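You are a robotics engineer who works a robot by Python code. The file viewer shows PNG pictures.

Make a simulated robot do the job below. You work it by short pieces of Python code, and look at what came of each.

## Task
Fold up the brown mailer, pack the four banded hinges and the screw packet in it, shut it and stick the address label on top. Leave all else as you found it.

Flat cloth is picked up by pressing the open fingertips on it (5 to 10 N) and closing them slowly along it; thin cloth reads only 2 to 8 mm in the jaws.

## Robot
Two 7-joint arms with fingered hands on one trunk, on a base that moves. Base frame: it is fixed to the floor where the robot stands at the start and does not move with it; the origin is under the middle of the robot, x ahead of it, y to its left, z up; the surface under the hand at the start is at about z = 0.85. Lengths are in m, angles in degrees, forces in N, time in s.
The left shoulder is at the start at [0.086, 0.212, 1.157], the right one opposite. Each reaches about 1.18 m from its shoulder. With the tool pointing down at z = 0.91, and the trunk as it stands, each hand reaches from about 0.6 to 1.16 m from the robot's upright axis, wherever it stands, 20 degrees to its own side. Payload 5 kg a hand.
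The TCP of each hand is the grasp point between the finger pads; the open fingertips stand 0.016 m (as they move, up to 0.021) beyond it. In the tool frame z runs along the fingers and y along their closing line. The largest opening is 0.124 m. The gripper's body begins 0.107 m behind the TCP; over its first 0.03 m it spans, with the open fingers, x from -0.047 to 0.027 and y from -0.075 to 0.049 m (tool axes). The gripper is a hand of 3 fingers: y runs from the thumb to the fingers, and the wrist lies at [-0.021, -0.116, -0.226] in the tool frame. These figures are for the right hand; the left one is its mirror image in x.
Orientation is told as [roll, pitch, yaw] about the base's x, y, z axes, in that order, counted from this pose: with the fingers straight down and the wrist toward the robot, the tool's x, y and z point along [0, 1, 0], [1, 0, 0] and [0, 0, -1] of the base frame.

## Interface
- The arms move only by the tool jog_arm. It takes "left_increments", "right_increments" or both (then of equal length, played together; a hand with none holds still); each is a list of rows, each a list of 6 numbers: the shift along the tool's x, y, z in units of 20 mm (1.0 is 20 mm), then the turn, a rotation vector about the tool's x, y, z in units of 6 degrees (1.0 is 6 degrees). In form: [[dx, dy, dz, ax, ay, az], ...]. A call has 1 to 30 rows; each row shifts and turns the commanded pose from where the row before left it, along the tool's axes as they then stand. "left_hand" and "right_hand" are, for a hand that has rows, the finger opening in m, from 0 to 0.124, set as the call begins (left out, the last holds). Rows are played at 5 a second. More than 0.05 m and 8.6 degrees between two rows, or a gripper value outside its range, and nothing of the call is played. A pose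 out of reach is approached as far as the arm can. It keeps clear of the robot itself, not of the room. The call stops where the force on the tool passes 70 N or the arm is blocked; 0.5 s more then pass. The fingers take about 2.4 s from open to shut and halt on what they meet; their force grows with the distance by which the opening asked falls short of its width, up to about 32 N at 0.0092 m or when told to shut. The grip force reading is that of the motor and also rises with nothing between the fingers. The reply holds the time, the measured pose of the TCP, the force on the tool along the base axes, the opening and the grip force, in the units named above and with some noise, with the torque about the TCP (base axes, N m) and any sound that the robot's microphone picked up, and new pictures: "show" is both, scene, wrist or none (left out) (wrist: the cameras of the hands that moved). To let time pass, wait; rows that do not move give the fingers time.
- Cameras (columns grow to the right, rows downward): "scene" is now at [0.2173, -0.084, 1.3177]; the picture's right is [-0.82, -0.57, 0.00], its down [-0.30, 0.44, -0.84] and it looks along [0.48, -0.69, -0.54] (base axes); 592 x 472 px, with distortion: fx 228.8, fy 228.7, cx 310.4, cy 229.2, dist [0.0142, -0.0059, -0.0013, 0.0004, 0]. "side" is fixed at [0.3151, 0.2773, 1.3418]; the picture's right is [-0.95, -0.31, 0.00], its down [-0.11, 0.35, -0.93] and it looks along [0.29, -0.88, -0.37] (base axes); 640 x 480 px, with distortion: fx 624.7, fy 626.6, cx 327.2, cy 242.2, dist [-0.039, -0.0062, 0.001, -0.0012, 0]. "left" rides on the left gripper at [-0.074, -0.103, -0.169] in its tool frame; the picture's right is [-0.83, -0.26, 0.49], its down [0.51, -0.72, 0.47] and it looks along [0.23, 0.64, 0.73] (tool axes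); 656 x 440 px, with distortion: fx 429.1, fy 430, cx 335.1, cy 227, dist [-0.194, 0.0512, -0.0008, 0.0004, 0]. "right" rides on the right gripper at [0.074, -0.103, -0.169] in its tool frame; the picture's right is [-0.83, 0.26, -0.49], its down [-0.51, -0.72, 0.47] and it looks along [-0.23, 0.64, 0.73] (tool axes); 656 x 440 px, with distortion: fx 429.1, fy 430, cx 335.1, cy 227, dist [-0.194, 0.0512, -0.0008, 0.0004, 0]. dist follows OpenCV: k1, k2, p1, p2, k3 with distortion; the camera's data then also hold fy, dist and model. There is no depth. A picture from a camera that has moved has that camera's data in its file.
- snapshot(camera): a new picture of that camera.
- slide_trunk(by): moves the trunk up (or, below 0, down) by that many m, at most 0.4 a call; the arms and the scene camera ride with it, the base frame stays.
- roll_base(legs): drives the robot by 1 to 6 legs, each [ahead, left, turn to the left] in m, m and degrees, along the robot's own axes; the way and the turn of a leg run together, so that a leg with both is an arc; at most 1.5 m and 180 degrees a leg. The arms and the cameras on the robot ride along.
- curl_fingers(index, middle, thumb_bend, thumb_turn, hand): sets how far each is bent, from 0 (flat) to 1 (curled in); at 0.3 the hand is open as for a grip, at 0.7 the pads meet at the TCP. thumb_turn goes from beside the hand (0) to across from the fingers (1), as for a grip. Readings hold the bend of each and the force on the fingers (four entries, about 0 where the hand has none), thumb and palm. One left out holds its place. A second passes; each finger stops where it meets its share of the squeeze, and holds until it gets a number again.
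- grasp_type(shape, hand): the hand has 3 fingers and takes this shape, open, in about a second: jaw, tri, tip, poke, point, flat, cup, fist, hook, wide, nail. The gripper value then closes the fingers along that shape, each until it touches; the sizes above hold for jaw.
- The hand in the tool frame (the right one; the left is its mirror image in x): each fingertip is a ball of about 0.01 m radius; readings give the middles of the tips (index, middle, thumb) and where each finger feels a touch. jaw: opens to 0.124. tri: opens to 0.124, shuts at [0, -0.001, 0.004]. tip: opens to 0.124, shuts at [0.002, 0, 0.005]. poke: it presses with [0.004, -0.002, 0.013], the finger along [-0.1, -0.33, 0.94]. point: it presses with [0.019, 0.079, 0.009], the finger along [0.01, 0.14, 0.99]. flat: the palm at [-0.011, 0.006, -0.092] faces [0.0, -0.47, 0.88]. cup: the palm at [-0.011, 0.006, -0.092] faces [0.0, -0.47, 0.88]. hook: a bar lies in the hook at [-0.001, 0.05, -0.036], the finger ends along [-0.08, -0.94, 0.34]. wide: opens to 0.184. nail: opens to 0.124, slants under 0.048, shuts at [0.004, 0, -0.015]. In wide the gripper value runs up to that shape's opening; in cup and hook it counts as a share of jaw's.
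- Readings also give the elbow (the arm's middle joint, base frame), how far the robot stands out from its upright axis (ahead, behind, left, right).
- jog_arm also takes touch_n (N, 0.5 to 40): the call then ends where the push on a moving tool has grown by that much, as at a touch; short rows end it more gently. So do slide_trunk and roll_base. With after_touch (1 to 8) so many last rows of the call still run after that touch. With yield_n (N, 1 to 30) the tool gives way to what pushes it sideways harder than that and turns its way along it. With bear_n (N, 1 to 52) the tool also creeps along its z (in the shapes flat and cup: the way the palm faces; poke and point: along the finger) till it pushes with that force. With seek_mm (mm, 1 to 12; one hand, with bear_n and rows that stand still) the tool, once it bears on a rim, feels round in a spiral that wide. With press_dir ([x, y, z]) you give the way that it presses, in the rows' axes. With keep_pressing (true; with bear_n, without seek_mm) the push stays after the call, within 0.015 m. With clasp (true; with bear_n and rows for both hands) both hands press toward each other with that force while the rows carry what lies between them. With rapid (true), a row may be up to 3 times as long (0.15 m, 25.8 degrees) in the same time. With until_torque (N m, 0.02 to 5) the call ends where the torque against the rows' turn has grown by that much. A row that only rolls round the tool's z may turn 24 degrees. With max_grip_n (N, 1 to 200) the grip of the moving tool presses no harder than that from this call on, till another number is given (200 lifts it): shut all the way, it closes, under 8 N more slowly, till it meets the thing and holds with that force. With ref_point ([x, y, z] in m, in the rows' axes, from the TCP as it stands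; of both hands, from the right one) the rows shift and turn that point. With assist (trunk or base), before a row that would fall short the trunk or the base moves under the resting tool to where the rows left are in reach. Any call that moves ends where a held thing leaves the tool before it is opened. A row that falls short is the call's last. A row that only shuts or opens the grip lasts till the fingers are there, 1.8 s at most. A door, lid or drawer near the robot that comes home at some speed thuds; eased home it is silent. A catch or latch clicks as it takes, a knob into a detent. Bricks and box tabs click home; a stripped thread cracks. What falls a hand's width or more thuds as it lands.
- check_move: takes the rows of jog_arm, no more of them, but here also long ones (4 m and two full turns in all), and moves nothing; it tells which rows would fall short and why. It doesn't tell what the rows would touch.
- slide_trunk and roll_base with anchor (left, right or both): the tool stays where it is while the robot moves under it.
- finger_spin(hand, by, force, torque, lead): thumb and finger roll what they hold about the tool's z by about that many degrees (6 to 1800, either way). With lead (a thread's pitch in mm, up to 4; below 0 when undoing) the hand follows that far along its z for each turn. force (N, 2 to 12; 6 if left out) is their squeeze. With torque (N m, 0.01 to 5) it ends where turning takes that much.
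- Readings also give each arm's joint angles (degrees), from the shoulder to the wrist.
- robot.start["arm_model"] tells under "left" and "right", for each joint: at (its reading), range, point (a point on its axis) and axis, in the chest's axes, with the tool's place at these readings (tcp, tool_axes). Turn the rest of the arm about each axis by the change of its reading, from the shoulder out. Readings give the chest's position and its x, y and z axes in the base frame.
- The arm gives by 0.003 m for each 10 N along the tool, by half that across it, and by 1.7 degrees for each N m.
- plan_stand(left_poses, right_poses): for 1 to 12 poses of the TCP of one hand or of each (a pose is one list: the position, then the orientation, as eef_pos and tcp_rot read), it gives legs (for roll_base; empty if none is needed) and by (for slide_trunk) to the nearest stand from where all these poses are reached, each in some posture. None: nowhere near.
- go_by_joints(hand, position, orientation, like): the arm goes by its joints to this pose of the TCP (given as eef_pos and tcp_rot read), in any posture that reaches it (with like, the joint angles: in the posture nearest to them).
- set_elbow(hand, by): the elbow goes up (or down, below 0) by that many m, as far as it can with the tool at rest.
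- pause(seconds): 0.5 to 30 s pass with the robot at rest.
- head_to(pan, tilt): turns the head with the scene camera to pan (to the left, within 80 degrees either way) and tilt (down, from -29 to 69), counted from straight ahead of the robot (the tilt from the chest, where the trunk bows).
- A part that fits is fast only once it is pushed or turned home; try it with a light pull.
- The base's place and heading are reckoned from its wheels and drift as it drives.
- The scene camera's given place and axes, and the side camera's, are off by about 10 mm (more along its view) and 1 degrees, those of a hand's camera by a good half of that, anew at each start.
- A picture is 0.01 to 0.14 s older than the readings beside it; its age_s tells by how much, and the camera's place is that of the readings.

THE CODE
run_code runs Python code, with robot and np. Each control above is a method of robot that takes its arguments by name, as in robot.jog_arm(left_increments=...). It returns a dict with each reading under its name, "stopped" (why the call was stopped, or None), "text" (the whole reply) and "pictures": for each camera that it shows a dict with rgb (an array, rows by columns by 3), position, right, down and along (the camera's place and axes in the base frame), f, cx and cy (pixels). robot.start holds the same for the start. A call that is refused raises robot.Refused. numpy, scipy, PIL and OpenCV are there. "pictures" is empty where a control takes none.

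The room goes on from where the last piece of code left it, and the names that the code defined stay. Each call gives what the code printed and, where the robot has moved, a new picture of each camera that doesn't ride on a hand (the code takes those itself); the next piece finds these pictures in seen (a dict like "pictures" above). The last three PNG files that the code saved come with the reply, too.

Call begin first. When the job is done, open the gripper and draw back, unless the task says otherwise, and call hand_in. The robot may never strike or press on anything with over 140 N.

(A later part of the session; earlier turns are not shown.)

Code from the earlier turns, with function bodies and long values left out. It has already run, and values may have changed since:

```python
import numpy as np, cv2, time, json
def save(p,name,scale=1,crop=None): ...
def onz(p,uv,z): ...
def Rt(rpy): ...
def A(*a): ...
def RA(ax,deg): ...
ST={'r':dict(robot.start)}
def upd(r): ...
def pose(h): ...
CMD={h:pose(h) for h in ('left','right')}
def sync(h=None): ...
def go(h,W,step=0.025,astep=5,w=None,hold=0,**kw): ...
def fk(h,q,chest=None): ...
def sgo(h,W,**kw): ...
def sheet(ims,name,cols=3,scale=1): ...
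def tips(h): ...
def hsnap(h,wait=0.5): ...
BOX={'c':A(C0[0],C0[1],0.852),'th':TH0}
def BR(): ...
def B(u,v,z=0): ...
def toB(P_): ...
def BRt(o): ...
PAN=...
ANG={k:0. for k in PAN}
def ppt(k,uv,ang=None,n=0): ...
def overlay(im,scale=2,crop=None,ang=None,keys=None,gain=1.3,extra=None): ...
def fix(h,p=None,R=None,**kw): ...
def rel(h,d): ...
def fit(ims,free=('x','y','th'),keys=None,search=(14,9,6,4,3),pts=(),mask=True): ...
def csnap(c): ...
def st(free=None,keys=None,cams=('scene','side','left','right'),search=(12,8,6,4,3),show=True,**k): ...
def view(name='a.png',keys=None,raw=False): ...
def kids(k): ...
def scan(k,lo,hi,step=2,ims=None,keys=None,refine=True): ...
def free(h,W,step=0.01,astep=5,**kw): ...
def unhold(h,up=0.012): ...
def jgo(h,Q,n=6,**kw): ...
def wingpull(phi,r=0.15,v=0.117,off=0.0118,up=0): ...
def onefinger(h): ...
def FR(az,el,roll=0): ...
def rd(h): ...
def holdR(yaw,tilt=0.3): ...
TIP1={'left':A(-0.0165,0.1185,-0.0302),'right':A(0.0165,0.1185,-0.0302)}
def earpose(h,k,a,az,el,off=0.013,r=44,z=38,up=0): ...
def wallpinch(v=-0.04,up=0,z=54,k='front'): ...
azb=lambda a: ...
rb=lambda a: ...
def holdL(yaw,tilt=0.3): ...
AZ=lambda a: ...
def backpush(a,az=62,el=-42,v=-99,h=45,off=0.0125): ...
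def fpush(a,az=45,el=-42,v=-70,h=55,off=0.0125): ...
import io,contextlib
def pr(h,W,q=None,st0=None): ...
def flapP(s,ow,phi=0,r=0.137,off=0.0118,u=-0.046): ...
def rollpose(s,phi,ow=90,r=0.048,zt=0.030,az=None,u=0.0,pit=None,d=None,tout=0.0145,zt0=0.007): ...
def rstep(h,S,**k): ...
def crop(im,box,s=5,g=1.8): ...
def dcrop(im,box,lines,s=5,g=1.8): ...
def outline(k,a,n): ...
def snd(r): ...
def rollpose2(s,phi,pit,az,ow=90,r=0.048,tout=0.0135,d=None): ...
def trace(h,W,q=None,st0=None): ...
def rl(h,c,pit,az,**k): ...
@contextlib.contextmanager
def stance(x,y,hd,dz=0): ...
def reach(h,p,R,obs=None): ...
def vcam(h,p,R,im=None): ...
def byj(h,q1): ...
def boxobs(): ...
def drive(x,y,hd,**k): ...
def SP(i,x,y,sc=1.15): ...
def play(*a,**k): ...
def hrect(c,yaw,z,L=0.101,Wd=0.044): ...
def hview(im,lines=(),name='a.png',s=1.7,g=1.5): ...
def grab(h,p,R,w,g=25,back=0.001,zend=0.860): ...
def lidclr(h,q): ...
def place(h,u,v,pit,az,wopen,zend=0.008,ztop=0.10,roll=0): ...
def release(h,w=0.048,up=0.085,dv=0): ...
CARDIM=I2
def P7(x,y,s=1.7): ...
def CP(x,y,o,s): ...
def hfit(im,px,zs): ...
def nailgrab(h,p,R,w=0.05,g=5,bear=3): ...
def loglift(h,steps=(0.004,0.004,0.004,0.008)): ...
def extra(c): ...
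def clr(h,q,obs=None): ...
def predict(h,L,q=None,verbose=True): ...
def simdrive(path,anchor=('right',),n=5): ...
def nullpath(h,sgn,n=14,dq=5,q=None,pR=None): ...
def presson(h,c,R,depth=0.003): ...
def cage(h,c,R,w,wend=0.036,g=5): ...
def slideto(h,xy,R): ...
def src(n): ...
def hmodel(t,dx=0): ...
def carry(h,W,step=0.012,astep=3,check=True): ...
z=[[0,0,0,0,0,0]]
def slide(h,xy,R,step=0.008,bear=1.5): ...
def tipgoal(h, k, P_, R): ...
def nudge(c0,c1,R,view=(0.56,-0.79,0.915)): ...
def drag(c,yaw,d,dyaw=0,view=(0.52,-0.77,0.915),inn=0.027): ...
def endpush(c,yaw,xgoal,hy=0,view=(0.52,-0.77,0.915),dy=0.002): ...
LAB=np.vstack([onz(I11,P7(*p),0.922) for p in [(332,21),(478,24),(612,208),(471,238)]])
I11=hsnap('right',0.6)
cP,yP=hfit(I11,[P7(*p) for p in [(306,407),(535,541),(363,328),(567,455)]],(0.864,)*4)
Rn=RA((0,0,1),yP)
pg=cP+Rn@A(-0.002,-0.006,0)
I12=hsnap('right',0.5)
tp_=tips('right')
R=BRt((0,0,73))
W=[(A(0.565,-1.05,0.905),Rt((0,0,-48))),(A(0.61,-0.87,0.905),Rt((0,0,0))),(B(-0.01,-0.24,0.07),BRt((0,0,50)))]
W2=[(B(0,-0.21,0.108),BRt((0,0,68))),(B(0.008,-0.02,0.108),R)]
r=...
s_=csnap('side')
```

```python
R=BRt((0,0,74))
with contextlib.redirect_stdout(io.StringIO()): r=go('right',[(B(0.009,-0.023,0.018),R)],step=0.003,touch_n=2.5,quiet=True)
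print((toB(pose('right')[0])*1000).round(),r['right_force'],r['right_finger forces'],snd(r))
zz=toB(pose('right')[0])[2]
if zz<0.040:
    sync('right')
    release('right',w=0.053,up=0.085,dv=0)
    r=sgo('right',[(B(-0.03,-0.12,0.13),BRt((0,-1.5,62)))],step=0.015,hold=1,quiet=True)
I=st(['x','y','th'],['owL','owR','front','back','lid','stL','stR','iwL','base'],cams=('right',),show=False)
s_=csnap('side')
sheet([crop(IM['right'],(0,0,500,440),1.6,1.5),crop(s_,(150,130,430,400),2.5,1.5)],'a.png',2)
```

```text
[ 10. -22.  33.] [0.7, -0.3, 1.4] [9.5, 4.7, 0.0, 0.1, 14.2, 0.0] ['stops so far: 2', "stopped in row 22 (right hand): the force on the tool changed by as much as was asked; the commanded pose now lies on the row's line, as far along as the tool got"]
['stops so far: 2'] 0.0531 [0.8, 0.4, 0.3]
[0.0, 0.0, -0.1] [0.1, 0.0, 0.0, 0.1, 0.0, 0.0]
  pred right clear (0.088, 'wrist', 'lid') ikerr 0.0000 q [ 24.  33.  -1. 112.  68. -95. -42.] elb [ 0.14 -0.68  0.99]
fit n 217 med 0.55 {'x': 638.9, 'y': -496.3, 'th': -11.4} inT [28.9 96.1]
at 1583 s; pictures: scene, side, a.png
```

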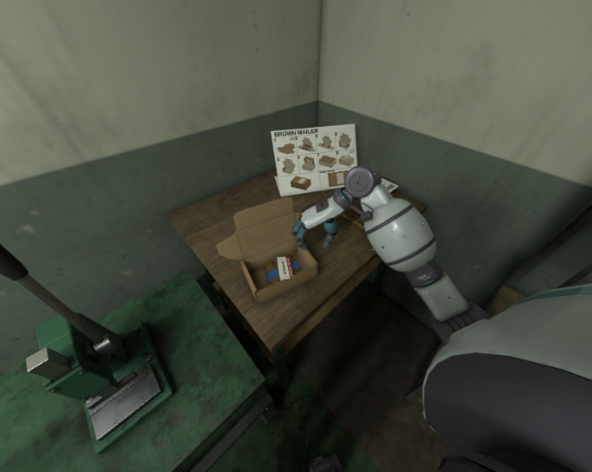

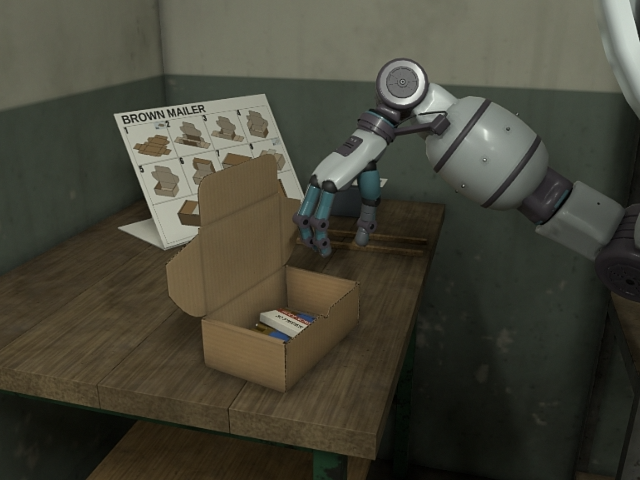

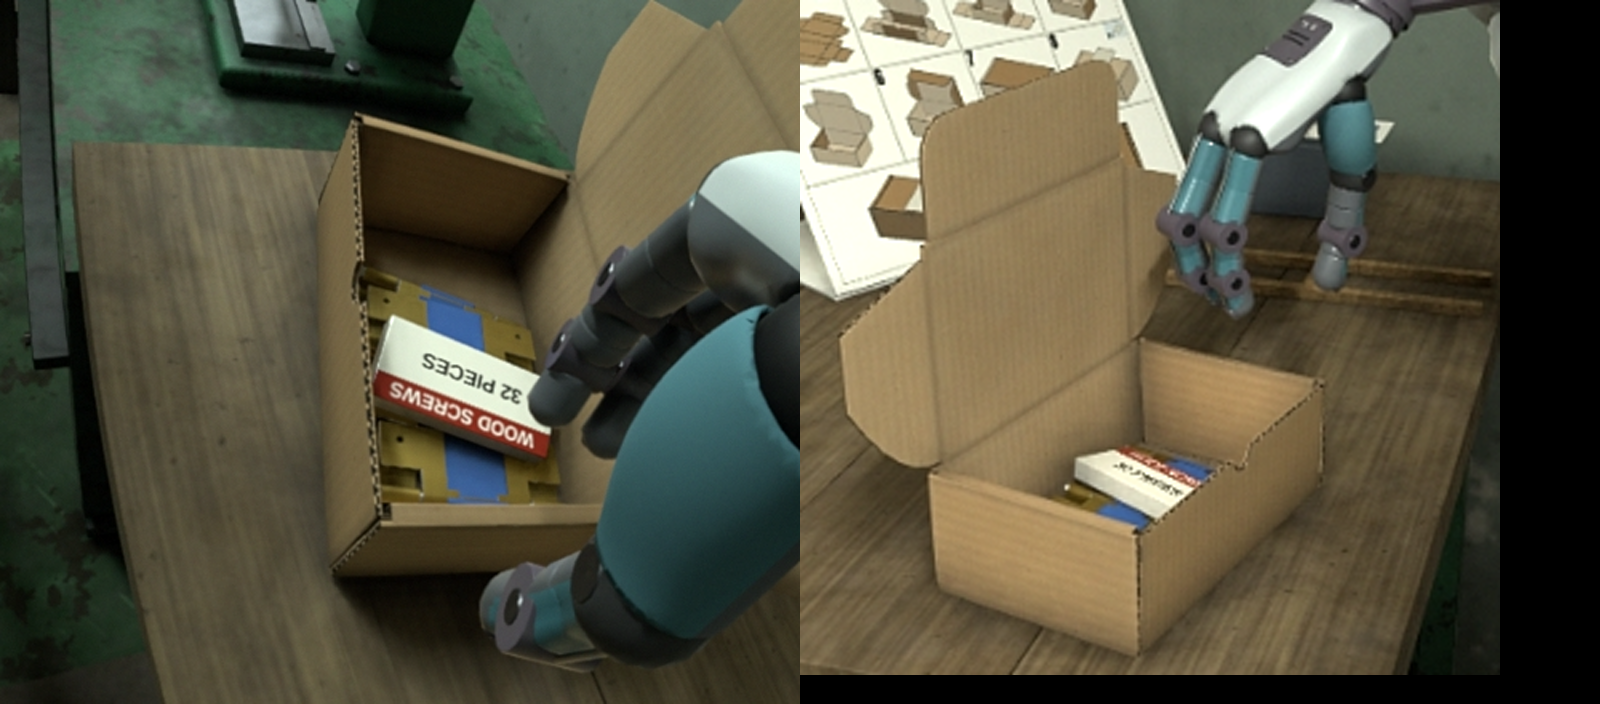

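```python
im=IM['right']
print([(toB(onz(im,P7(*p,1.6),0.884)[0])*1000).round().tolist()[:2] for p in [(373,392),(392,315),(546,457)]])
print(ANG); 
for k in ('lid','tuck','wgL','wgR','front'):
    print(k, PAN.get(k))
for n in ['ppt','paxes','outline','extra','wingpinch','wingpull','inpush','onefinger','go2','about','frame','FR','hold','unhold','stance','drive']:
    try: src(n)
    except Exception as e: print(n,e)
print(TIP1)
save(crop(CARDIM,(0,0,656,440),2,1.0),'a.png')
```

```text
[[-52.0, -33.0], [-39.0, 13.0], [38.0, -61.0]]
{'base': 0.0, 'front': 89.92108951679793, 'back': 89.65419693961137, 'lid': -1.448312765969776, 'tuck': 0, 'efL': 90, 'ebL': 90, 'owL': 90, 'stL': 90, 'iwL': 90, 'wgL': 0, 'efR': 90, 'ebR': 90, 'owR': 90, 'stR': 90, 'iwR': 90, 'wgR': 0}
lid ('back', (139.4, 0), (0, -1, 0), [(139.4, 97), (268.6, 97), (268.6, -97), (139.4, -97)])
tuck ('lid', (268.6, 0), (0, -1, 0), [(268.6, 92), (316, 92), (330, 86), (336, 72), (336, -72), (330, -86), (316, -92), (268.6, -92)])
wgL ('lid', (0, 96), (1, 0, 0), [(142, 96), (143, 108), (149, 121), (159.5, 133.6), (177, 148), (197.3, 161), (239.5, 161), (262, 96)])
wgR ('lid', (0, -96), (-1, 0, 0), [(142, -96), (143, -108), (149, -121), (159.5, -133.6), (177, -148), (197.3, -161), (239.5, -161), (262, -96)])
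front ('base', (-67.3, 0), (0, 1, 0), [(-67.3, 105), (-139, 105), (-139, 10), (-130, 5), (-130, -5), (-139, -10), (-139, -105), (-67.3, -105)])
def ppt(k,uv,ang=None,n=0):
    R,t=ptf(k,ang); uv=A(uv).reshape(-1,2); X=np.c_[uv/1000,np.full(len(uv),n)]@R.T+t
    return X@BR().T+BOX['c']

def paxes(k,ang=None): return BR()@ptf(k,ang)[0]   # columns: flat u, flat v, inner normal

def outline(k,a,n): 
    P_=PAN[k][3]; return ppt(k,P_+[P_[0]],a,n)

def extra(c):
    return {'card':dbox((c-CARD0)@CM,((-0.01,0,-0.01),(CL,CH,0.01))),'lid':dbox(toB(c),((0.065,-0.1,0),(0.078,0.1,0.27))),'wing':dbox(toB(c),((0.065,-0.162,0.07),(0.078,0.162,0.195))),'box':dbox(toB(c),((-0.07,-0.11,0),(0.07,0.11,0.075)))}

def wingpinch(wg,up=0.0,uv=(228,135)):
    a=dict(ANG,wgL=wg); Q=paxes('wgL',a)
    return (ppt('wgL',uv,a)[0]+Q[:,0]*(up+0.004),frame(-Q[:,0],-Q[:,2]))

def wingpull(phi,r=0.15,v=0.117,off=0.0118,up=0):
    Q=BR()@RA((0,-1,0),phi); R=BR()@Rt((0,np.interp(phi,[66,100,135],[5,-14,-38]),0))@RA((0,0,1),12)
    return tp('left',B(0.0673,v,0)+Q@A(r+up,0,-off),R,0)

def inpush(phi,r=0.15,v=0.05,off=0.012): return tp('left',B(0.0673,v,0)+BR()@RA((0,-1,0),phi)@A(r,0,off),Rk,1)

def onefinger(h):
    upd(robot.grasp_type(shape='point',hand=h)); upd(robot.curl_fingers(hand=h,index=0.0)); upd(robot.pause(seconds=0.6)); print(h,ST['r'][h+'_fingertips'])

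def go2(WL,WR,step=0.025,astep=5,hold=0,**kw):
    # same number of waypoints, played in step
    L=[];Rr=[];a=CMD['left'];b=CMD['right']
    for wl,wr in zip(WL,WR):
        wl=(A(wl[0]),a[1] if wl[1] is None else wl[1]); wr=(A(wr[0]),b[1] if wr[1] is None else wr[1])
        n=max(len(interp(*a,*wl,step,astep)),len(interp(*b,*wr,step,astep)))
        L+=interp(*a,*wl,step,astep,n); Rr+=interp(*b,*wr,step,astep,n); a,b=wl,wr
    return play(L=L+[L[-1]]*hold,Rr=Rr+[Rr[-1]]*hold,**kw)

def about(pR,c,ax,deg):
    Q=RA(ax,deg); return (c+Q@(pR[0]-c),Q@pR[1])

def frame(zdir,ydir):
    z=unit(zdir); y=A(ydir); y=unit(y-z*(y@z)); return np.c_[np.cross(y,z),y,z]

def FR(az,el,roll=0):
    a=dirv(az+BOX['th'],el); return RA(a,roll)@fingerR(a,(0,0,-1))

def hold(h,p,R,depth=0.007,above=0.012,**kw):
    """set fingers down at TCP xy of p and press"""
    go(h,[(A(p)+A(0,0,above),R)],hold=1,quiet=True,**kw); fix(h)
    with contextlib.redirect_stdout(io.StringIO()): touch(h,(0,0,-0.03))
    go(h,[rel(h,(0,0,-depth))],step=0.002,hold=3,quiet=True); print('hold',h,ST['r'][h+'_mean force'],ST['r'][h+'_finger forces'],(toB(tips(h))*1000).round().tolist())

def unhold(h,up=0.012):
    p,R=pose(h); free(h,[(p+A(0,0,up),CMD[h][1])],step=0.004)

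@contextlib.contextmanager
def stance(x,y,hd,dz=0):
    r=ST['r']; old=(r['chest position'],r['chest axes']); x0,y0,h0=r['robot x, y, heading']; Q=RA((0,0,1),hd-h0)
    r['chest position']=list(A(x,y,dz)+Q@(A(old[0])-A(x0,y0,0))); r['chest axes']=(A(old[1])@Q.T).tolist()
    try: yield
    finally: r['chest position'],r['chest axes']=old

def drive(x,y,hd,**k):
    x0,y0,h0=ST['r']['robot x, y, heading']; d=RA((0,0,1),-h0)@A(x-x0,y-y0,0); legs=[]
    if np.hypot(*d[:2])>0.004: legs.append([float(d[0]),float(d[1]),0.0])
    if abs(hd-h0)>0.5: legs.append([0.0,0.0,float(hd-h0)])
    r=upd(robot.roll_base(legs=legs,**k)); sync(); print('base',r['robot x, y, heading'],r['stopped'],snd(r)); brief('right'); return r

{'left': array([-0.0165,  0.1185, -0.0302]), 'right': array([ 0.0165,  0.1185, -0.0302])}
at 1583 s; pictures: a.png
```

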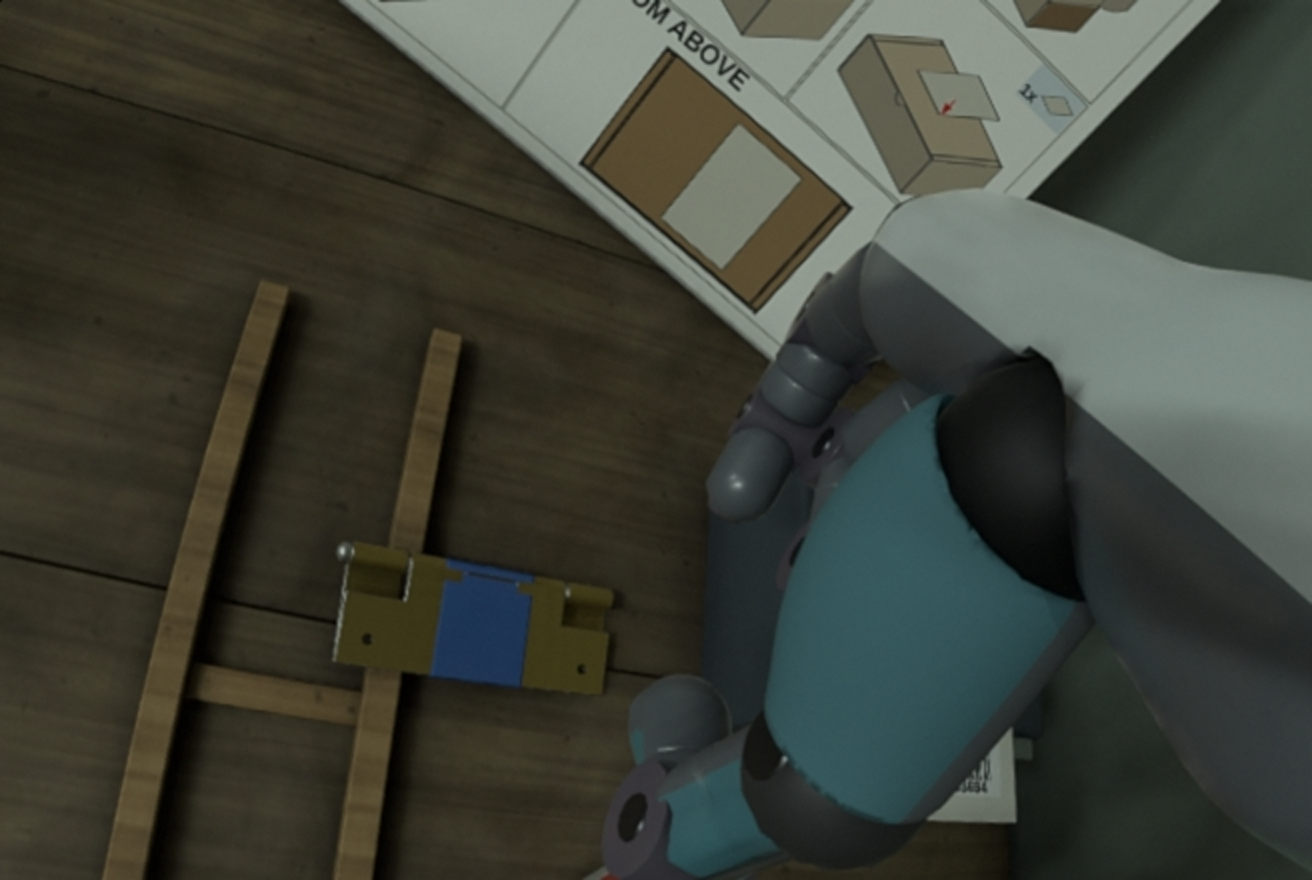

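```python
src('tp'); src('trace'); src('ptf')
def jt(w): return A([[0.008,w/2+0.009,0.005],[-0.0158,w/2+0.0095,0.005],[0,-(w/2+0.010),0.003]])
def wingpose(side,wa,t=46,s=None,lid=0,off=0.0115,w=0.075,pit=-14,az=0):
    if s is None: s=np.interp(wa,[0,50,100],[66,70,86])
    k='wg'+side; sg=1 if side=='L' else -1
    P_=ppt(k,(139.4+s,sg*(96+t)),dict(ANG,lid=lid,**{k:wa}),-off)[0]; R=BRt((0,pit,az))
    return (P_-R@jt(w)[1 if side=='L' else 0],R)
def tuckpinch(lam,tau,pit,t=52,v=0):
    P_=ppt('tuck',(268.6+t,v),dict(ANG,lid=lam,tuck=tau))[0]; R=BRt((0,pit,0)); return (P_-R@A(0,0,0.004),R)
q0=A(ST['r']['right_joint angles'])
up=lambda pR,d:(pR[0]+A(0,0,d),pR[1])
W=[(B(-0.03,-0.22,0.2),BRt((0,0,30))),up(wingpose('R',0,off=0.02),0.08)]+[wingpose('R',a) for a in (0,45,90,125)]
trace('right',W,q0)
W+=[up(wingpose('R',70),0.08),(B(-0.08,0,0.25),BRt((0,-14,0))),up(wingpose('L',0,off=0.02),0.09)]+[wingpose('L',a) for a in (0,45,90,125)]
W+=[up(wingpose('L',70),0.08),(B(-0.05,0,0.31),BRt((0,-14,0))),tuckpinch(0,0,-5),tuckpinch(0,40,-35),tuckpinch(0,75,-55),tuckpinch(0,105,-60)]
print(); trace('right',W,q0)
```

```text
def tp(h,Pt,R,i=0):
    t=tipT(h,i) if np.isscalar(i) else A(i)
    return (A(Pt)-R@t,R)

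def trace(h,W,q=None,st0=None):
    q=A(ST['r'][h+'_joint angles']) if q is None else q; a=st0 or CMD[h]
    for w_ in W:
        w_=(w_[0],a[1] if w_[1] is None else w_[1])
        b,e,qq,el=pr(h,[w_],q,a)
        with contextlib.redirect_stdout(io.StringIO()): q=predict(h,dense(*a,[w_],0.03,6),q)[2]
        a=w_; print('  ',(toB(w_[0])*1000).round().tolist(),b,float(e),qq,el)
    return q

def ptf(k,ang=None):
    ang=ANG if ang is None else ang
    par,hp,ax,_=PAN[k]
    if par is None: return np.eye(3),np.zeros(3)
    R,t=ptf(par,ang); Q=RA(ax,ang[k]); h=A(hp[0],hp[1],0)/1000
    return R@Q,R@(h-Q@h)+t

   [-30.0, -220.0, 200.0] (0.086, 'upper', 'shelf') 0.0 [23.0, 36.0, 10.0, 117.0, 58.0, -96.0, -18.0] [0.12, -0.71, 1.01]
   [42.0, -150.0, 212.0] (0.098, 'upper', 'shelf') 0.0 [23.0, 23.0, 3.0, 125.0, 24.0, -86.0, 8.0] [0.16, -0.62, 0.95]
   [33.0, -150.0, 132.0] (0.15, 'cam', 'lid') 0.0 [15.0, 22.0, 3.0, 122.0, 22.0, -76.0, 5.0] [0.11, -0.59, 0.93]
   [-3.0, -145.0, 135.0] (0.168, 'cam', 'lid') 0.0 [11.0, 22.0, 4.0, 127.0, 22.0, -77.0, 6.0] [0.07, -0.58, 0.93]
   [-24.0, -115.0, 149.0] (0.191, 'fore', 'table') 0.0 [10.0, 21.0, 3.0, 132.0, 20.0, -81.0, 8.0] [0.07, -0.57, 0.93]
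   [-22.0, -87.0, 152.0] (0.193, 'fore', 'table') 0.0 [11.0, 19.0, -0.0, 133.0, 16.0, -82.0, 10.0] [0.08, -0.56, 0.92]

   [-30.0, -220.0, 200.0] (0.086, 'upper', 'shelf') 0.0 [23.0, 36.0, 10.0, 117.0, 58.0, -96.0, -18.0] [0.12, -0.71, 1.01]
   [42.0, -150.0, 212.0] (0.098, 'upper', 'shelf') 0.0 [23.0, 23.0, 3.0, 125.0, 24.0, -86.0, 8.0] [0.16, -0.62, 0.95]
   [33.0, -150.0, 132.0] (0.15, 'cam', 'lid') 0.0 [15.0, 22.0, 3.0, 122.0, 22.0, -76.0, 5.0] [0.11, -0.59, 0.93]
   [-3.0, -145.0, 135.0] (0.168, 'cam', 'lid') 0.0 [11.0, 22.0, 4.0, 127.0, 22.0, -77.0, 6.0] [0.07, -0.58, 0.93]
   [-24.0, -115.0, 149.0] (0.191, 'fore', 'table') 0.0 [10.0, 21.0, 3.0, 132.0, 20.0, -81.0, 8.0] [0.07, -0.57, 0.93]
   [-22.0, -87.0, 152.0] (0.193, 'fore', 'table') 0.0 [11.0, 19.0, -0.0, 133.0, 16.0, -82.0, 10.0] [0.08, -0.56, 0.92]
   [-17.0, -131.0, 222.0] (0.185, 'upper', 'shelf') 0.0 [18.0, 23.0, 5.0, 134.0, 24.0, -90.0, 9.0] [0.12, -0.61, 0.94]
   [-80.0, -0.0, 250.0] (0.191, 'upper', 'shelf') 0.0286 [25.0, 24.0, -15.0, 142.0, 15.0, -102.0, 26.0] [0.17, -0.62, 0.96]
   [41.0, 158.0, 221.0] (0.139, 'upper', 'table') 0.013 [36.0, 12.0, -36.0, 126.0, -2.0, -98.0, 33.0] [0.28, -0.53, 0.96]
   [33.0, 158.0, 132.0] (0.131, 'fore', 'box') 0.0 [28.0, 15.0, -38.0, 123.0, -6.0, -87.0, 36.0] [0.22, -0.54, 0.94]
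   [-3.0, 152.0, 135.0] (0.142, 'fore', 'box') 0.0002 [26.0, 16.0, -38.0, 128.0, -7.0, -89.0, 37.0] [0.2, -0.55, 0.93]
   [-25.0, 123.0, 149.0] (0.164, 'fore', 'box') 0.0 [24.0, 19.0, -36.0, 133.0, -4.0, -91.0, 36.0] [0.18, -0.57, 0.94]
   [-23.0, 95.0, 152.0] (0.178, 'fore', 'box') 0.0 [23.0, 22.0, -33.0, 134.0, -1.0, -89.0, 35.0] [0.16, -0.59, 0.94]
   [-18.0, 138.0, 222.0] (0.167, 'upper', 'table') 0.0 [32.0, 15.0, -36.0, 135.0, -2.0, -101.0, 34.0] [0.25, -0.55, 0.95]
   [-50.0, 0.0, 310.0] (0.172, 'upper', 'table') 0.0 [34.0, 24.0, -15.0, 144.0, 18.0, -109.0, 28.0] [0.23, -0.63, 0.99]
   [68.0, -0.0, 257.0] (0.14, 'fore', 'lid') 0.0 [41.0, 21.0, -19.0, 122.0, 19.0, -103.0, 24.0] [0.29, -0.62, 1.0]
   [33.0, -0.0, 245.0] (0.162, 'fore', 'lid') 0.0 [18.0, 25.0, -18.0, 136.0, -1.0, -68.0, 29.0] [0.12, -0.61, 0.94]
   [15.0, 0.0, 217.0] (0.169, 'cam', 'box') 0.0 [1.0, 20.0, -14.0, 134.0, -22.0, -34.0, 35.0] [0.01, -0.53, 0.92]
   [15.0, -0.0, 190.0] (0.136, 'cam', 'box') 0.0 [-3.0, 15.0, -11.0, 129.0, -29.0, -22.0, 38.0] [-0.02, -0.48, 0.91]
at 1583 s; pictures: none, as the robot has not moved
```

```python
def wedge(lam,tau,a=35,t=33,v=0):
    an=dict(ANG,lid=lam,tuck=tau)
    F=ppt('lid',(268.6-a,v),an,-0.0115)[0]; T_=ppt('tuck',(268.6+t,v),an,-0.0115)[0]
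    d=F-T_; L=np.linalg.norm(d); w=L-0.0193; db=d@BR(); pit=-np.degrees(np.arctan2(db[2],db[0]))+np.degrees(np.arctan2(-0.002,L))
    R=BRt((0,pit,0)); return (T_-R@jt(w)[2],R),w,pit
for lam,tau in ((40,70),(45,72),(50,90),(55,108),(66,107)):
    pR,w,pit=wedge(lam,tau); print(lam,tau,(toB(pR[0])*1000).round(),round(w,4),round(pit,1))
W=[(B(-0.03,-0.22,0.2),BRt((0,0,30))),up(wingpose('R',0,off=0.02),0.08)]+[wingpose('R',a) for a in (0,125)]
W+=[up(wingpose('R',70),0.08),(B(-0.08,0,0.25),BRt((0,-14,0))),up(wingpose('L',0,off=0.02),0.09)]+[wingpose('L',a) for a in (0,125)]
W+=[up(wingpose('L',70),0.08),(B(-0.05,0,0.31),BRt((0,-14,0))),tuckpinch(0,0,-5),tuckpinch(0,40,-35),tuckpinch(0,75,-55),tuckpinch(0,105,-60),(B(0,0,0.28),BRt((0,0,0))),wedge(45,72)[0],wedge(66,107)[0]]
for stn in ((-0.02,-0.145,-16.3),(-0.03,-0.19,-16.3)):
  with stance(*stn):
    o,Rr,_=fk('right',q0); print(stn)
    trace('right',W,q0,(o[-1],Rr))
```

```text
40 70 [-15.   0. 165.] 0.0496 14.6
45 72 [-23.  -0. 157.] 0.0492 8.7
50 90 [-29.   0. 144.] 0.0451 -5.2
55 108 [-31.   0. 131.] 0.0393 -19.0
66 107 [-41.   0. 111.] 0.0397 -29.5
(-0.02, -0.145, -16.3)
   [-30.0, -220.0, 200.0] (0.121, 'upper', 'shelf') 0.0 [41.0, 32.0, -2.0, 94.0, 53.0, -92.0, -24.0] [0.1, -0.67, 1.05]
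   [42.0, -150.0, 212.0] (0.131, 'upper', 'shelf') 0.0 [38.0, 21.0, -4.0, 103.0, 22.0, -79.0, 4.0] [0.12, -0.59, 1.0]
   [33.0, -150.0, 132.0] (0.15, 'cam', 'lid') 0.0 [32.0, 20.0, -4.0, 101.0, 21.0, -71.0, 3.0] [0.09, -0.57, 0.97]
   [-22.0, -87.0, 152.0] (0.169, 'cam', 'lid') 0.0 [28.0, 18.0, -6.0, 113.0, 16.0, -77.0, 8.0] [0.06, -0.54, 0.95]
   [-17.0, -131.0, 222.0] (0.207, 'upper', 'shelf') 0.0 [33.0, 21.0, -2.0, 113.0, 22.0, -84.0, 7.0] [0.09, -0.58, 0.98]
   [-80.0, -0.0, 250.0] (0.217, 'upper', 'shelf') 0.0 [32.0, 15.0, -12.0, 126.0, 11.0, -95.0, 15.0] [0.11, -0.52, 0.96]
   [41.0, 158.0, 221.0] (0.191, 'wrist', 'lid') 0.0 [42.0, 2.0, -25.0, 105.0, -2.0, -86.0, 21.0] [0.21, -0.44, 0.99]
   [33.0, 158.0, 132.0] (0.154, 'fore', 'box') 0.0 [36.0, 4.0, -27.0, 102.0, -4.0, -77.0, 23.0] [0.16, -0.43, 0.96]
   [-23.0, 95.0, 152.0] (0.166, 'fore', 'table') 0.0 [31.0, 10.0, -23.0, 114.0, 1.0, -82.0, 21.0] [0.11, -0.47, 0.94]
   [-18.0, 138.0, 222.0] (0.198, 'fore', 'table') 0.0 [37.0, 5.0, -25.0, 115.0, -1.0, -91.0, 22.0] [0.17, -0.45, 0.97]
   [-50.0, 0.0, 310.0] (0.215, 'fore', 'table') 0.0 [41.0, 13.0, -12.0, 123.0, 13.0, -100.0, 15.0] [0.17, -0.53, 0.99]
   [68.0, -0.0, 257.0] (0.164, 'cam', 'lid') 0.0 [50.0, 10.0, -14.0, 98.0, 13.0, -94.0, 12.0] [0.23, -0.52, 1.04]
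   [33.0, -0.0, 245.0] (0.168, 'cam', 'lid') 0.0 [30.0, 13.0, -13.0, 115.0, 3.0, -62.0, 15.0] [0.1, -0.5, 0.95]
   [15.0, 0.0, 217.0] (0.168, 'fore', 'table') 0.0 [17.0, 10.0, -10.0, 115.0, -7.0, -30.0, 18.0] [0.01, -0.45, 0.91]
   [15.0, -0.0, 190.0] (0.136, 'cam', 'box') 0.0001 [14.0, 8.0, -8.0, 112.0, -11.0, -19.0, 18.0] [-0.01, -0.43, 0.9]
   [0.0, 0.0, 280.0] (0.159, 'cam', 'box') 0.0 [49.0, 12.0, -14.0, 107.0, 16.0, -106.0, 14.0] [0.22, -0.53, 1.03]
   [-23.0, -0.0, 157.0] (0.157, 'cam', 'lid') 0.0 [41.0, 13.0, -15.0, 103.0, 16.0, -102.0, 14.0] [0.17, -0.52, 0.99]
   [-41.0, 0.0, 111.0] (0.17, 'cam', 'lid') 0.0 [16.0, 16.0, -14.0, 117.0, 1.0, -55.0, 18.0] [-0.01, -0.49, 0.92]
(-0.03, -0.19, -16.3)
   [-30.0, -220.0, 200.0] (0.091, 'upper', 'shelf') 0.0 [41.0, 30.0, -4.0, 98.0, 50.0, -92.0, -21.0] [0.1, -0.7, 1.04]
   [42.0, -150.0, 212.0] (0.103, 'upper', 'shelf') 0.0 [39.0, 19.0, -7.0, 104.0, 19.0, -80.0, 7.0] [0.13, -0.61, 0.99]
   [33.0, -150.0, 132.0] (0.15, 'cam', 'lid') 0.0 [32.0, 18.0, -7.0, 102.0, 17.0, -72.0, 6.0] [0.09, -0.6, 0.97]
   [-22.0, -87.0, 152.0] (0.169, 'cam', 'lid') 0.0 [28.0, 16.0, -10.0, 114.0, 12.0, -79.0, 11.0] [0.07, -0.57, 0.95]
   [-17.0, -131.0, 222.0] (0.183, 'upper', 'shelf') 0.0 [34.0, 19.0, -6.0, 115.0, 18.0, -85.0, 9.0] [0.09, -0.6, 0.97]
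   [-80.0, -0.0, 250.0] (0.194, 'upper', 'shelf') 0.0 [33.0, 12.0, -16.0, 126.0, 6.0, -96.0, 17.0] [0.11, -0.54, 0.96]
   [41.0, 158.0, 221.0] (0.191, 'wrist', 'lid') 0.0 [43.0, -1.0, -28.0, 103.0, -5.0, -86.0, 24.0] [0.21, -0.45, 0.99]
   [33.0, 158.0, 132.0] (0.153, 'fore', 'box') 0.0 [37.0, 1.0, -30.0, 100.0, -7.0, -78.0, 26.0] [0.16, -0.46, 0.96]
   [-23.0, 95.0, 152.0] (0.166, 'fore', 'table') 0.0 [32.0, 6.0, -26.0, 112.0, -3.0, -83.0, 23.0] [0.12, -0.49, 0.94]
   [-18.0, 138.0, 222.0] (0.198, 'fore', 'table') 0.0 [38.0, 2.0, -28.0, 113.0, -5.0, -91.0, 24.0] [0.17, -0.47, 0.97]
   [-50.0, 0.0, 310.0] (0.214, 'fore', 'table') 0.0 [42.0, 10.0, -15.0, 123.0, 8.0, -101.0, 16.0] [0.18, -0.55, 0.99]
   [68.0, -0.0, 257.0] (0.164, 'cam', 'lid') 0.0 [50.0, 7.0, -16.0, 98.0, 10.0, -95.0, 14.0] [0.24, -0.54, 1.04]
   [33.0, -0.0, 245.0] (0.168, 'cam', 'lid') 0.0 [31.0, 11.0, -17.0, 115.0, -2.0, -63.0, 18.0] [0.1, -0.53, 0.95]
   [15.0, 0.0, 217.0] (0.167, 'fore', 'table') 0.0 [18.0, 8.0, -14.0, 115.0, -16.0, -32.0, 23.0] [0.01, -0.48, 0.91]
   [15.0, -0.0, 190.0] (0.136, 'cam', 'box') 0.0 [14.0, 5.0, -12.0, 112.0, -21.0, -20.0, 25.0] [-0.01, -0.45, 0.9]
   [0.0, 0.0, 280.0] (0.159, 'cam', 'box') 0.0 [49.0, 8.0, -17.0, 107.0, 13.0, -107.0, 16.0] [0.23, -0.55, 1.03]
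   [-23.0, -0.0, 157.0] (0.157, 'cam', 'lid') 0.0 [42.0, 9.0, -18.0, 103.0, 13.0, -103.0, 16.0] [0.18, -0.54, 0.99]
   [-41.0, 0.0, 111.0] (0.17, 'cam', 'lid') 0.0 [17.0, 14.0, -18.0, 117.0, -5.0, -57.0, 22.0] [-0.01, -0.52, 0.91]
at 1583 s; pictures: none, as the robot has not moved
```

```python
r=sgo('right',[(B(-0.02,-0.21,0.21),BRt((0,-5,30)))],step=0.02,hold=1,quiet=True,w=0.075,max_grip_n=20)
drive(-0.02,-0.145,-16.3)
upd(robot.head_to(pan=-12,tilt=35))
r=sgo('right',[(B(-0.06,-0.15,0.2),BRt((0,-14,10)))],step=0.02,hold=3,quiet=True); upd(robot.pause(seconds=0.5))
I=st(None,cams=('right',),show=False); fit([IM['right']],['x','y','th'],['owL','owR','front','back','lid','stL','stR','iwL','base','wgL','wgR','tuck'],search=(14,8,6,4,3))
I=st(None,cams=('right','side','scene'))
```

```text
pred right clear (0.096, 'upper', 'shelf') ikerr 0.0000 q [ 23.  35.  11. 118.  59. -93. -19.] elb [ 0.12 -0.7   1.  ]
base [-0.0242, -0.1443, -16.3] None ['stops so far: 2']
right pos [0.4338, -0.6544, 1.0645] rot [0.0, -4.9, 19.0] F [-0.3, 0.0, -0.2] w 0.0721 ff [0.0, 0.0, 0.0, 0.1, 0.0, 0.0] elb [-0.0212, -0.6492, 1.0017] q [22.8, 34.3, 11.4, 117.8, 58.6, -93.6, -18.9] 
  pred right clear (0.136, 'fore', 'shelf') ikerr 0.0000 q [ 27.  24.   4. 115.  34. -82.  -4.] elb [ 0.04 -0.59  0.97]
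fit n 227 med 0.93 {'x': 636.8, 'y': -500.5, 'th': -10.8} inT [26.6 92. ]
at 1591 s; pictures: scene, side, a.png
```

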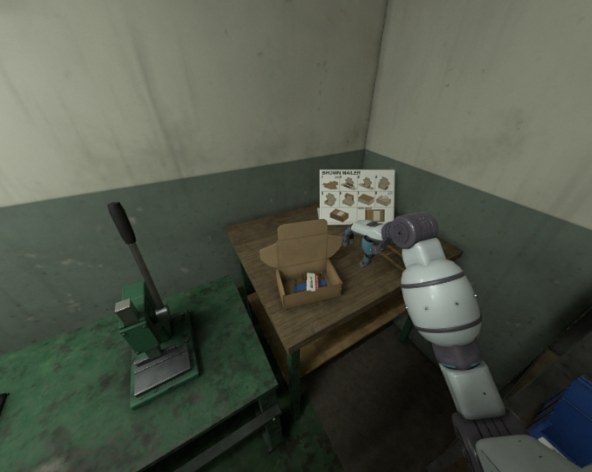

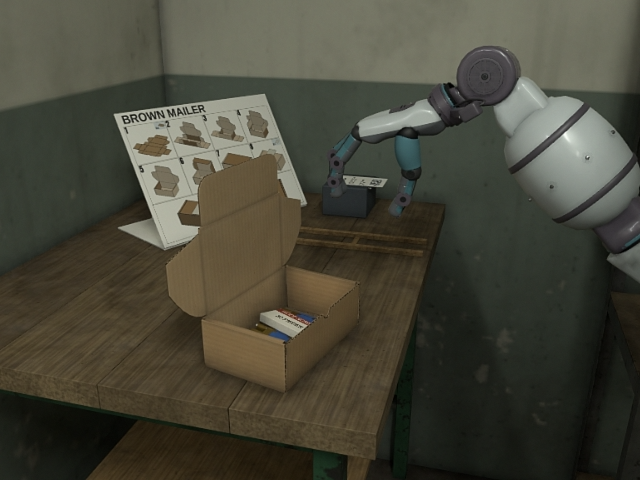

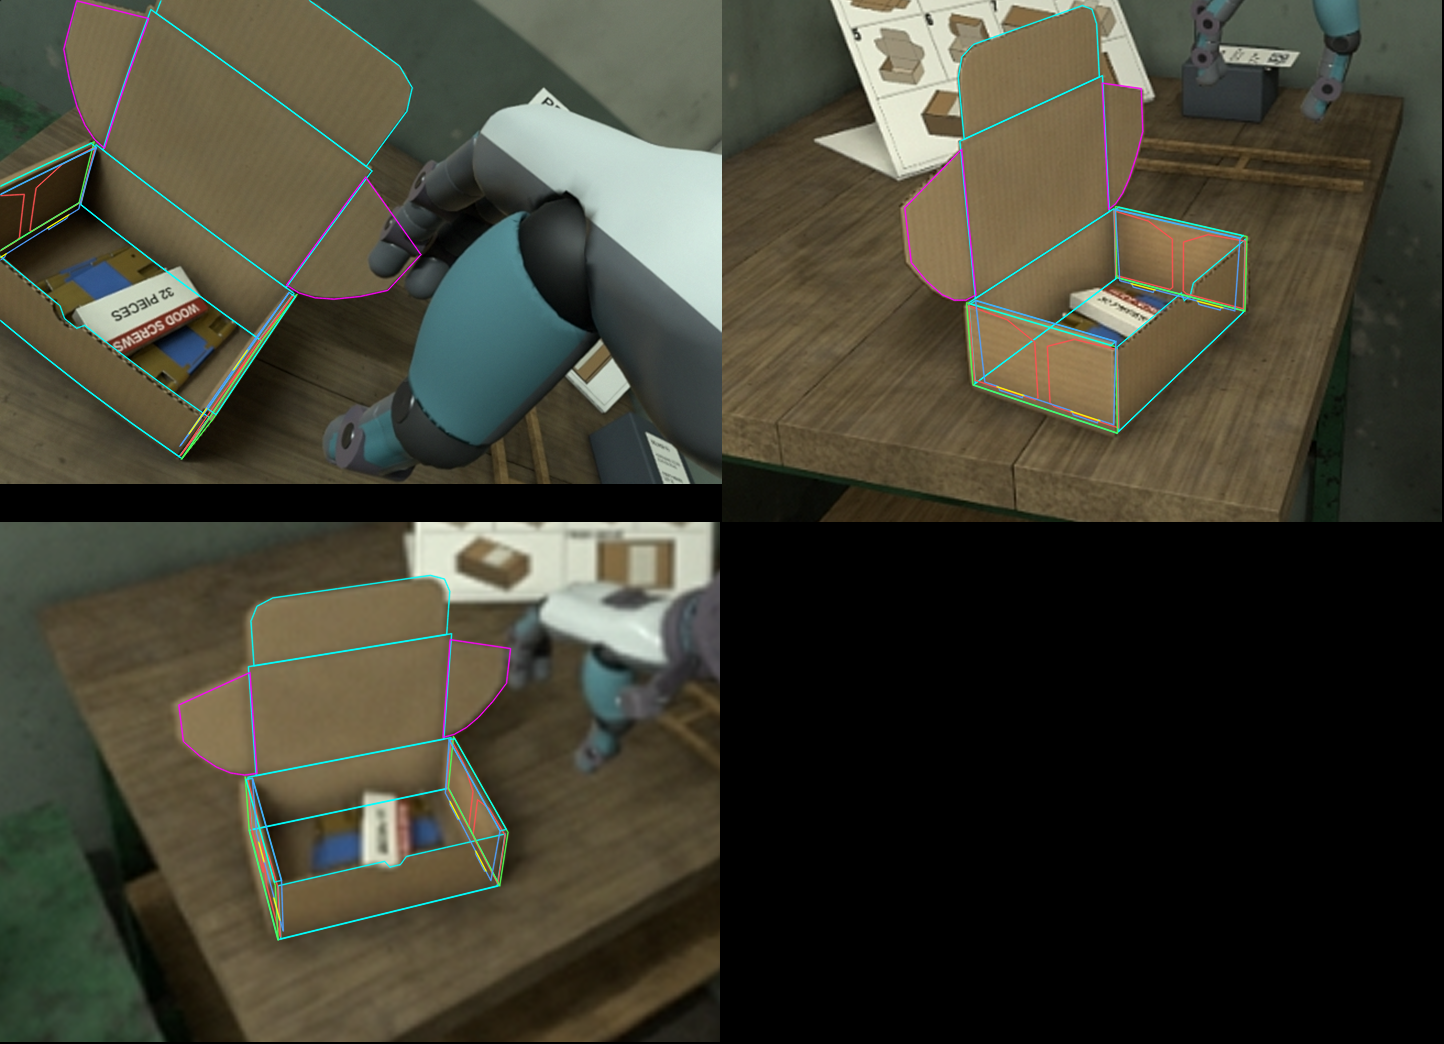

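```python
KEY=['owL','owR','front','back','lid','stL','stR','iwL','base','wgL','wgR','tuck']
W=[up(wingpose('R',0,off=0.022),0.085),wingpose('R',0,off=0.022)]
r=go('right',W[:1],step=0.015,hold=1,quiet=True); fix('right')
with contextlib.redirect_stdout(io.StringIO()): r=go('right',W[1:],step=0.005,touch_n=2,quiet=True)
print(r['stopped'],(toB(tips('right'))*1000).round().tolist())
if not r['stopped']:
    for a0,a1 in ((0,30),(30,60)):
        r=free('right',[wingpose('R',a) for a in np.arange(a0,a1+1,10)][(a0>0):],step=0.005)
        r=upd(robot.pause(seconds=0.5)); print(a1,r['right_mean force'],r['right_finger forces'],(toB(tips('right'))*1000).round().tolist())
ANG['wgR']=55
I=st(['lid','wgR'],['lid','tuck','wgR','wgL'],cams=('right','side','scene'),search=(20,12,8,6,4,3))
```

```text
None [[90.0, -140.0, 139.0], [90.0, -163.0, 139.0], [-2.0, -149.0, 117.0]]
30 [1.2, -1.61, 0.66] [1.4, 0.0, 0.0, 0.0, 0.0, 0.0] [[55.0, -140.0, 141.0], [55.0, -165.0, 140.0], [-37.0, -150.0, 118.0]]
60 [0.63, -0.02, -0.17] [1.0, 0.0, 0.0, 0.0, 0.0, 0.0] [[34.0, -129.0, 145.0], [33.0, -152.0, 144.0], [-59.0, -138.0, 123.0]]
fit n 183 med 1.00 {'lid': 8.6, 'wgR': 59.0} inT [26.6 92. ]
at 1604 s; pictures: scene, side, a.png
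```

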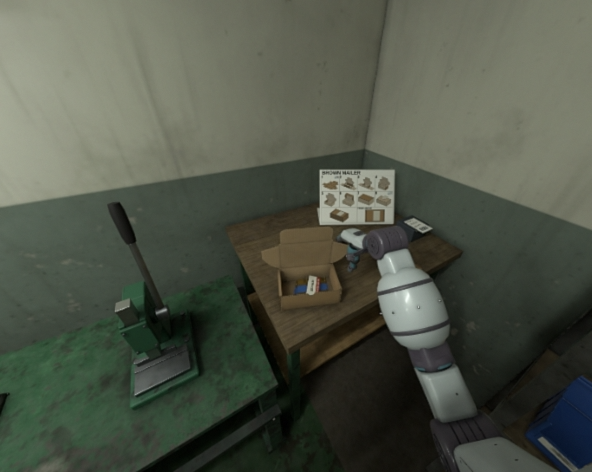

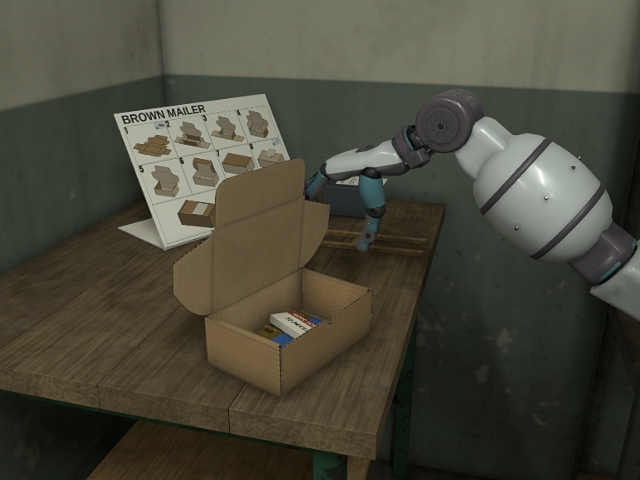

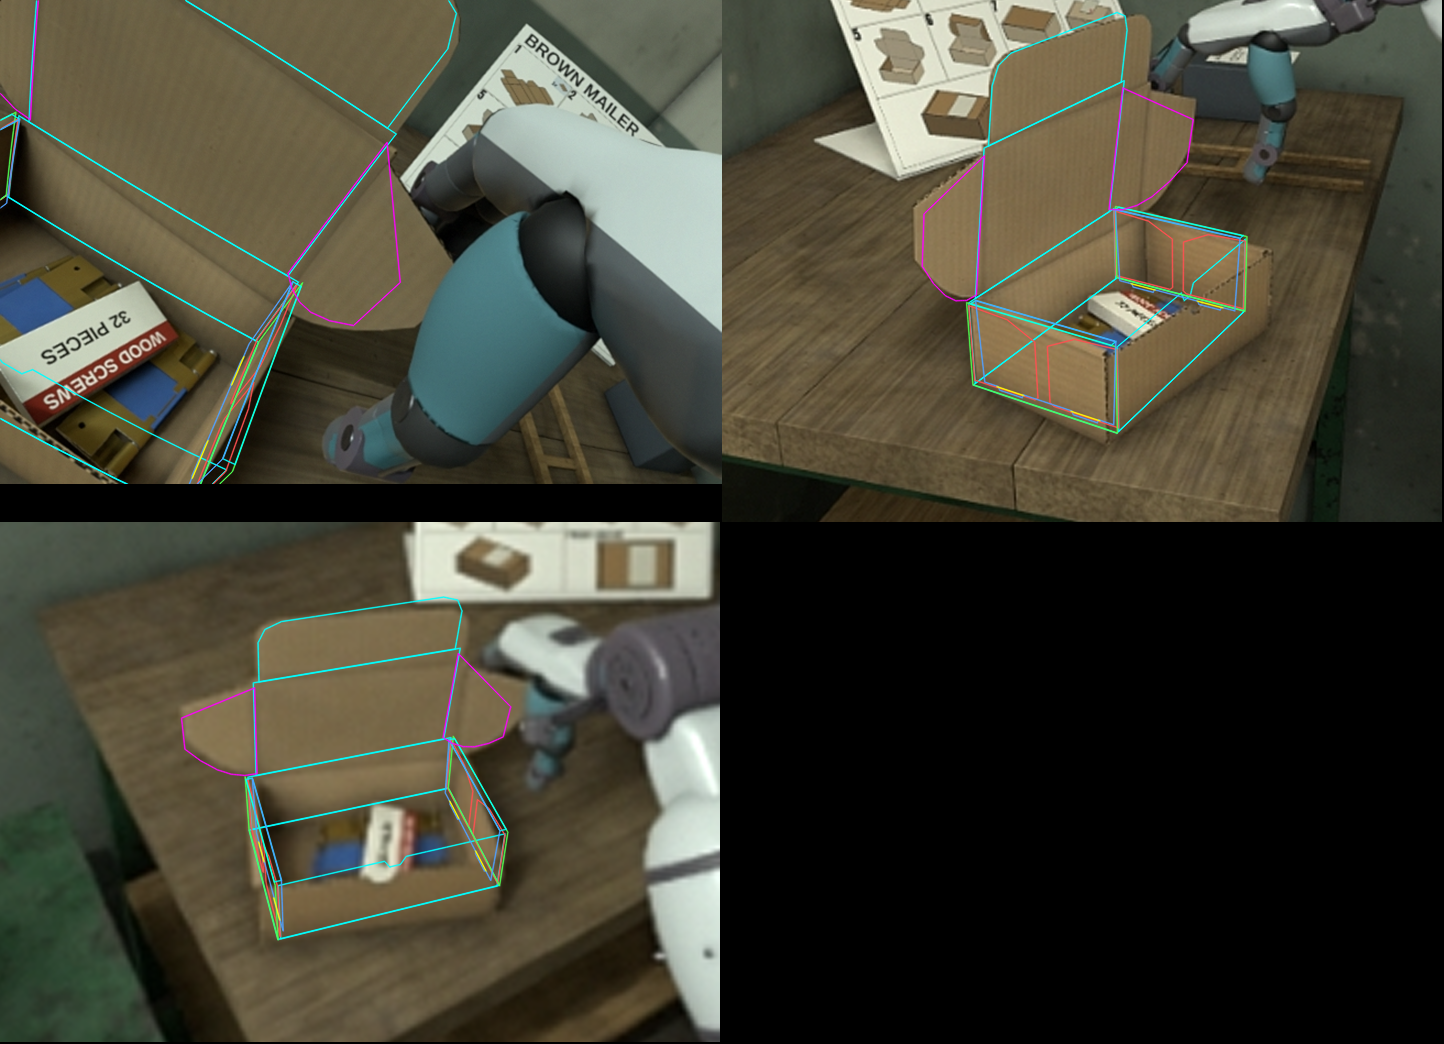

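```python
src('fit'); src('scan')
BOX['th']-=7.5; BOX['c']=BOX['c']+A(-0.012,0.0,0); ANG['wgR']=35; ANG['lid']=6
fit(list(IM.values()),['x','y','th'],['owL','owR','front','back','stL','stR','base'],search=(14,10,8,6,4,3))
fit(list(IM.values()),['lid','wgR','wgL'],['lid','tuck','wgR','wgL'],search=(14,10,8,6,4,3))
view()
```

```text
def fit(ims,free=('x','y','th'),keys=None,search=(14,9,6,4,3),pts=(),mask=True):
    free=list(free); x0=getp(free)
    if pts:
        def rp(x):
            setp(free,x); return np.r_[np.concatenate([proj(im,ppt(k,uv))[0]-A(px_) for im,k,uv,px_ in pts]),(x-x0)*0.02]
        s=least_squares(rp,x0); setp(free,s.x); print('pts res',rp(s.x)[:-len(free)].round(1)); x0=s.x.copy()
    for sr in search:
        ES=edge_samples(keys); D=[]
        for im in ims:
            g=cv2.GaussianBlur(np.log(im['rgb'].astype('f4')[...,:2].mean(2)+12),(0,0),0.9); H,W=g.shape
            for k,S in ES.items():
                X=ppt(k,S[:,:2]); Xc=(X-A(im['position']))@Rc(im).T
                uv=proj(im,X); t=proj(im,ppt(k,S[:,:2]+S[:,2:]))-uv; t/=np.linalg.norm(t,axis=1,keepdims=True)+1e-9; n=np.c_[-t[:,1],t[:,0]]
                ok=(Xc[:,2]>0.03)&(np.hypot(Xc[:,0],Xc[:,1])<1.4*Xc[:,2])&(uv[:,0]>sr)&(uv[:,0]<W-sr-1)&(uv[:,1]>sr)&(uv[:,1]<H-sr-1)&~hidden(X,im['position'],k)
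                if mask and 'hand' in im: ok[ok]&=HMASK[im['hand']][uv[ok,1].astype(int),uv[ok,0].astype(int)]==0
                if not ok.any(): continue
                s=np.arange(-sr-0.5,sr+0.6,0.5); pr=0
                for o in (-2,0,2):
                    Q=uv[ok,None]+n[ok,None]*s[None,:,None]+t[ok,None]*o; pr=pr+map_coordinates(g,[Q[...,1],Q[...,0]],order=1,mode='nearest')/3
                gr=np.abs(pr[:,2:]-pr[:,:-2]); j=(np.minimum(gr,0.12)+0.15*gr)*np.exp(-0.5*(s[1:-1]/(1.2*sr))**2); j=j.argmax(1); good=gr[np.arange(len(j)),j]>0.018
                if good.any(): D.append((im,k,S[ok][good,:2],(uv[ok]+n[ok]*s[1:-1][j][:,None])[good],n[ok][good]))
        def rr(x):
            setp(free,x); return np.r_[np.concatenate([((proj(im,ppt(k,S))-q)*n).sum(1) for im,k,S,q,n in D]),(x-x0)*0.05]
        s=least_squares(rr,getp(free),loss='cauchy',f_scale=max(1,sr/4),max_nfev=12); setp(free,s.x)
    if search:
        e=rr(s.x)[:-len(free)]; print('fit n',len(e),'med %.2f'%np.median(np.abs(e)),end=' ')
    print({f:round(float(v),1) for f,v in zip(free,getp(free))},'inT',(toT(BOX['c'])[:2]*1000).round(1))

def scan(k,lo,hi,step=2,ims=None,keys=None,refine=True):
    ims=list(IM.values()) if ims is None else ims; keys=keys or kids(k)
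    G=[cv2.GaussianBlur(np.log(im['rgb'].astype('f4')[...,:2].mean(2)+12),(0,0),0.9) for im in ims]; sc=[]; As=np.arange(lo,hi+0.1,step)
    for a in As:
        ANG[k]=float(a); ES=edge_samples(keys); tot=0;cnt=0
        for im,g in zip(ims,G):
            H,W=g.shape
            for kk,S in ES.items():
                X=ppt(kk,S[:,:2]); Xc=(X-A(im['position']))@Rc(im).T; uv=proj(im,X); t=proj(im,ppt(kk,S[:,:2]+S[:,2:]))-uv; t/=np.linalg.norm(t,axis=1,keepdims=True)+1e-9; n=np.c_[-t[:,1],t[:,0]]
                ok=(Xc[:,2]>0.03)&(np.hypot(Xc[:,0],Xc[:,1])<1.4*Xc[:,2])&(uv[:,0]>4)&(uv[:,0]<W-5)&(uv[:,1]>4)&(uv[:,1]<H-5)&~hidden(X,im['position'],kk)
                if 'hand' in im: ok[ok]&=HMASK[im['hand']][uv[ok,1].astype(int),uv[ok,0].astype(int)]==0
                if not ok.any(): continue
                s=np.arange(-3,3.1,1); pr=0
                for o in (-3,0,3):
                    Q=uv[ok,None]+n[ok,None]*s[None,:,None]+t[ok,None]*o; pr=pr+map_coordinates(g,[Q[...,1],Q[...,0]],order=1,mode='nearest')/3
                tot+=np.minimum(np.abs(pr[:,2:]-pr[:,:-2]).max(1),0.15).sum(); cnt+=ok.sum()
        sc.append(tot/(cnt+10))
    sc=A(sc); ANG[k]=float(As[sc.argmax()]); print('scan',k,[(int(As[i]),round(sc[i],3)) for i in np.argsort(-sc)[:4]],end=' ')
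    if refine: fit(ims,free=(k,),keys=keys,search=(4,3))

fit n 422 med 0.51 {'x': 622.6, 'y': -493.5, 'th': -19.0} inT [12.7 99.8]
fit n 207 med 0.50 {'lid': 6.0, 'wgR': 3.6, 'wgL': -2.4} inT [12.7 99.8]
at 1604 s; pictures: a.png
```

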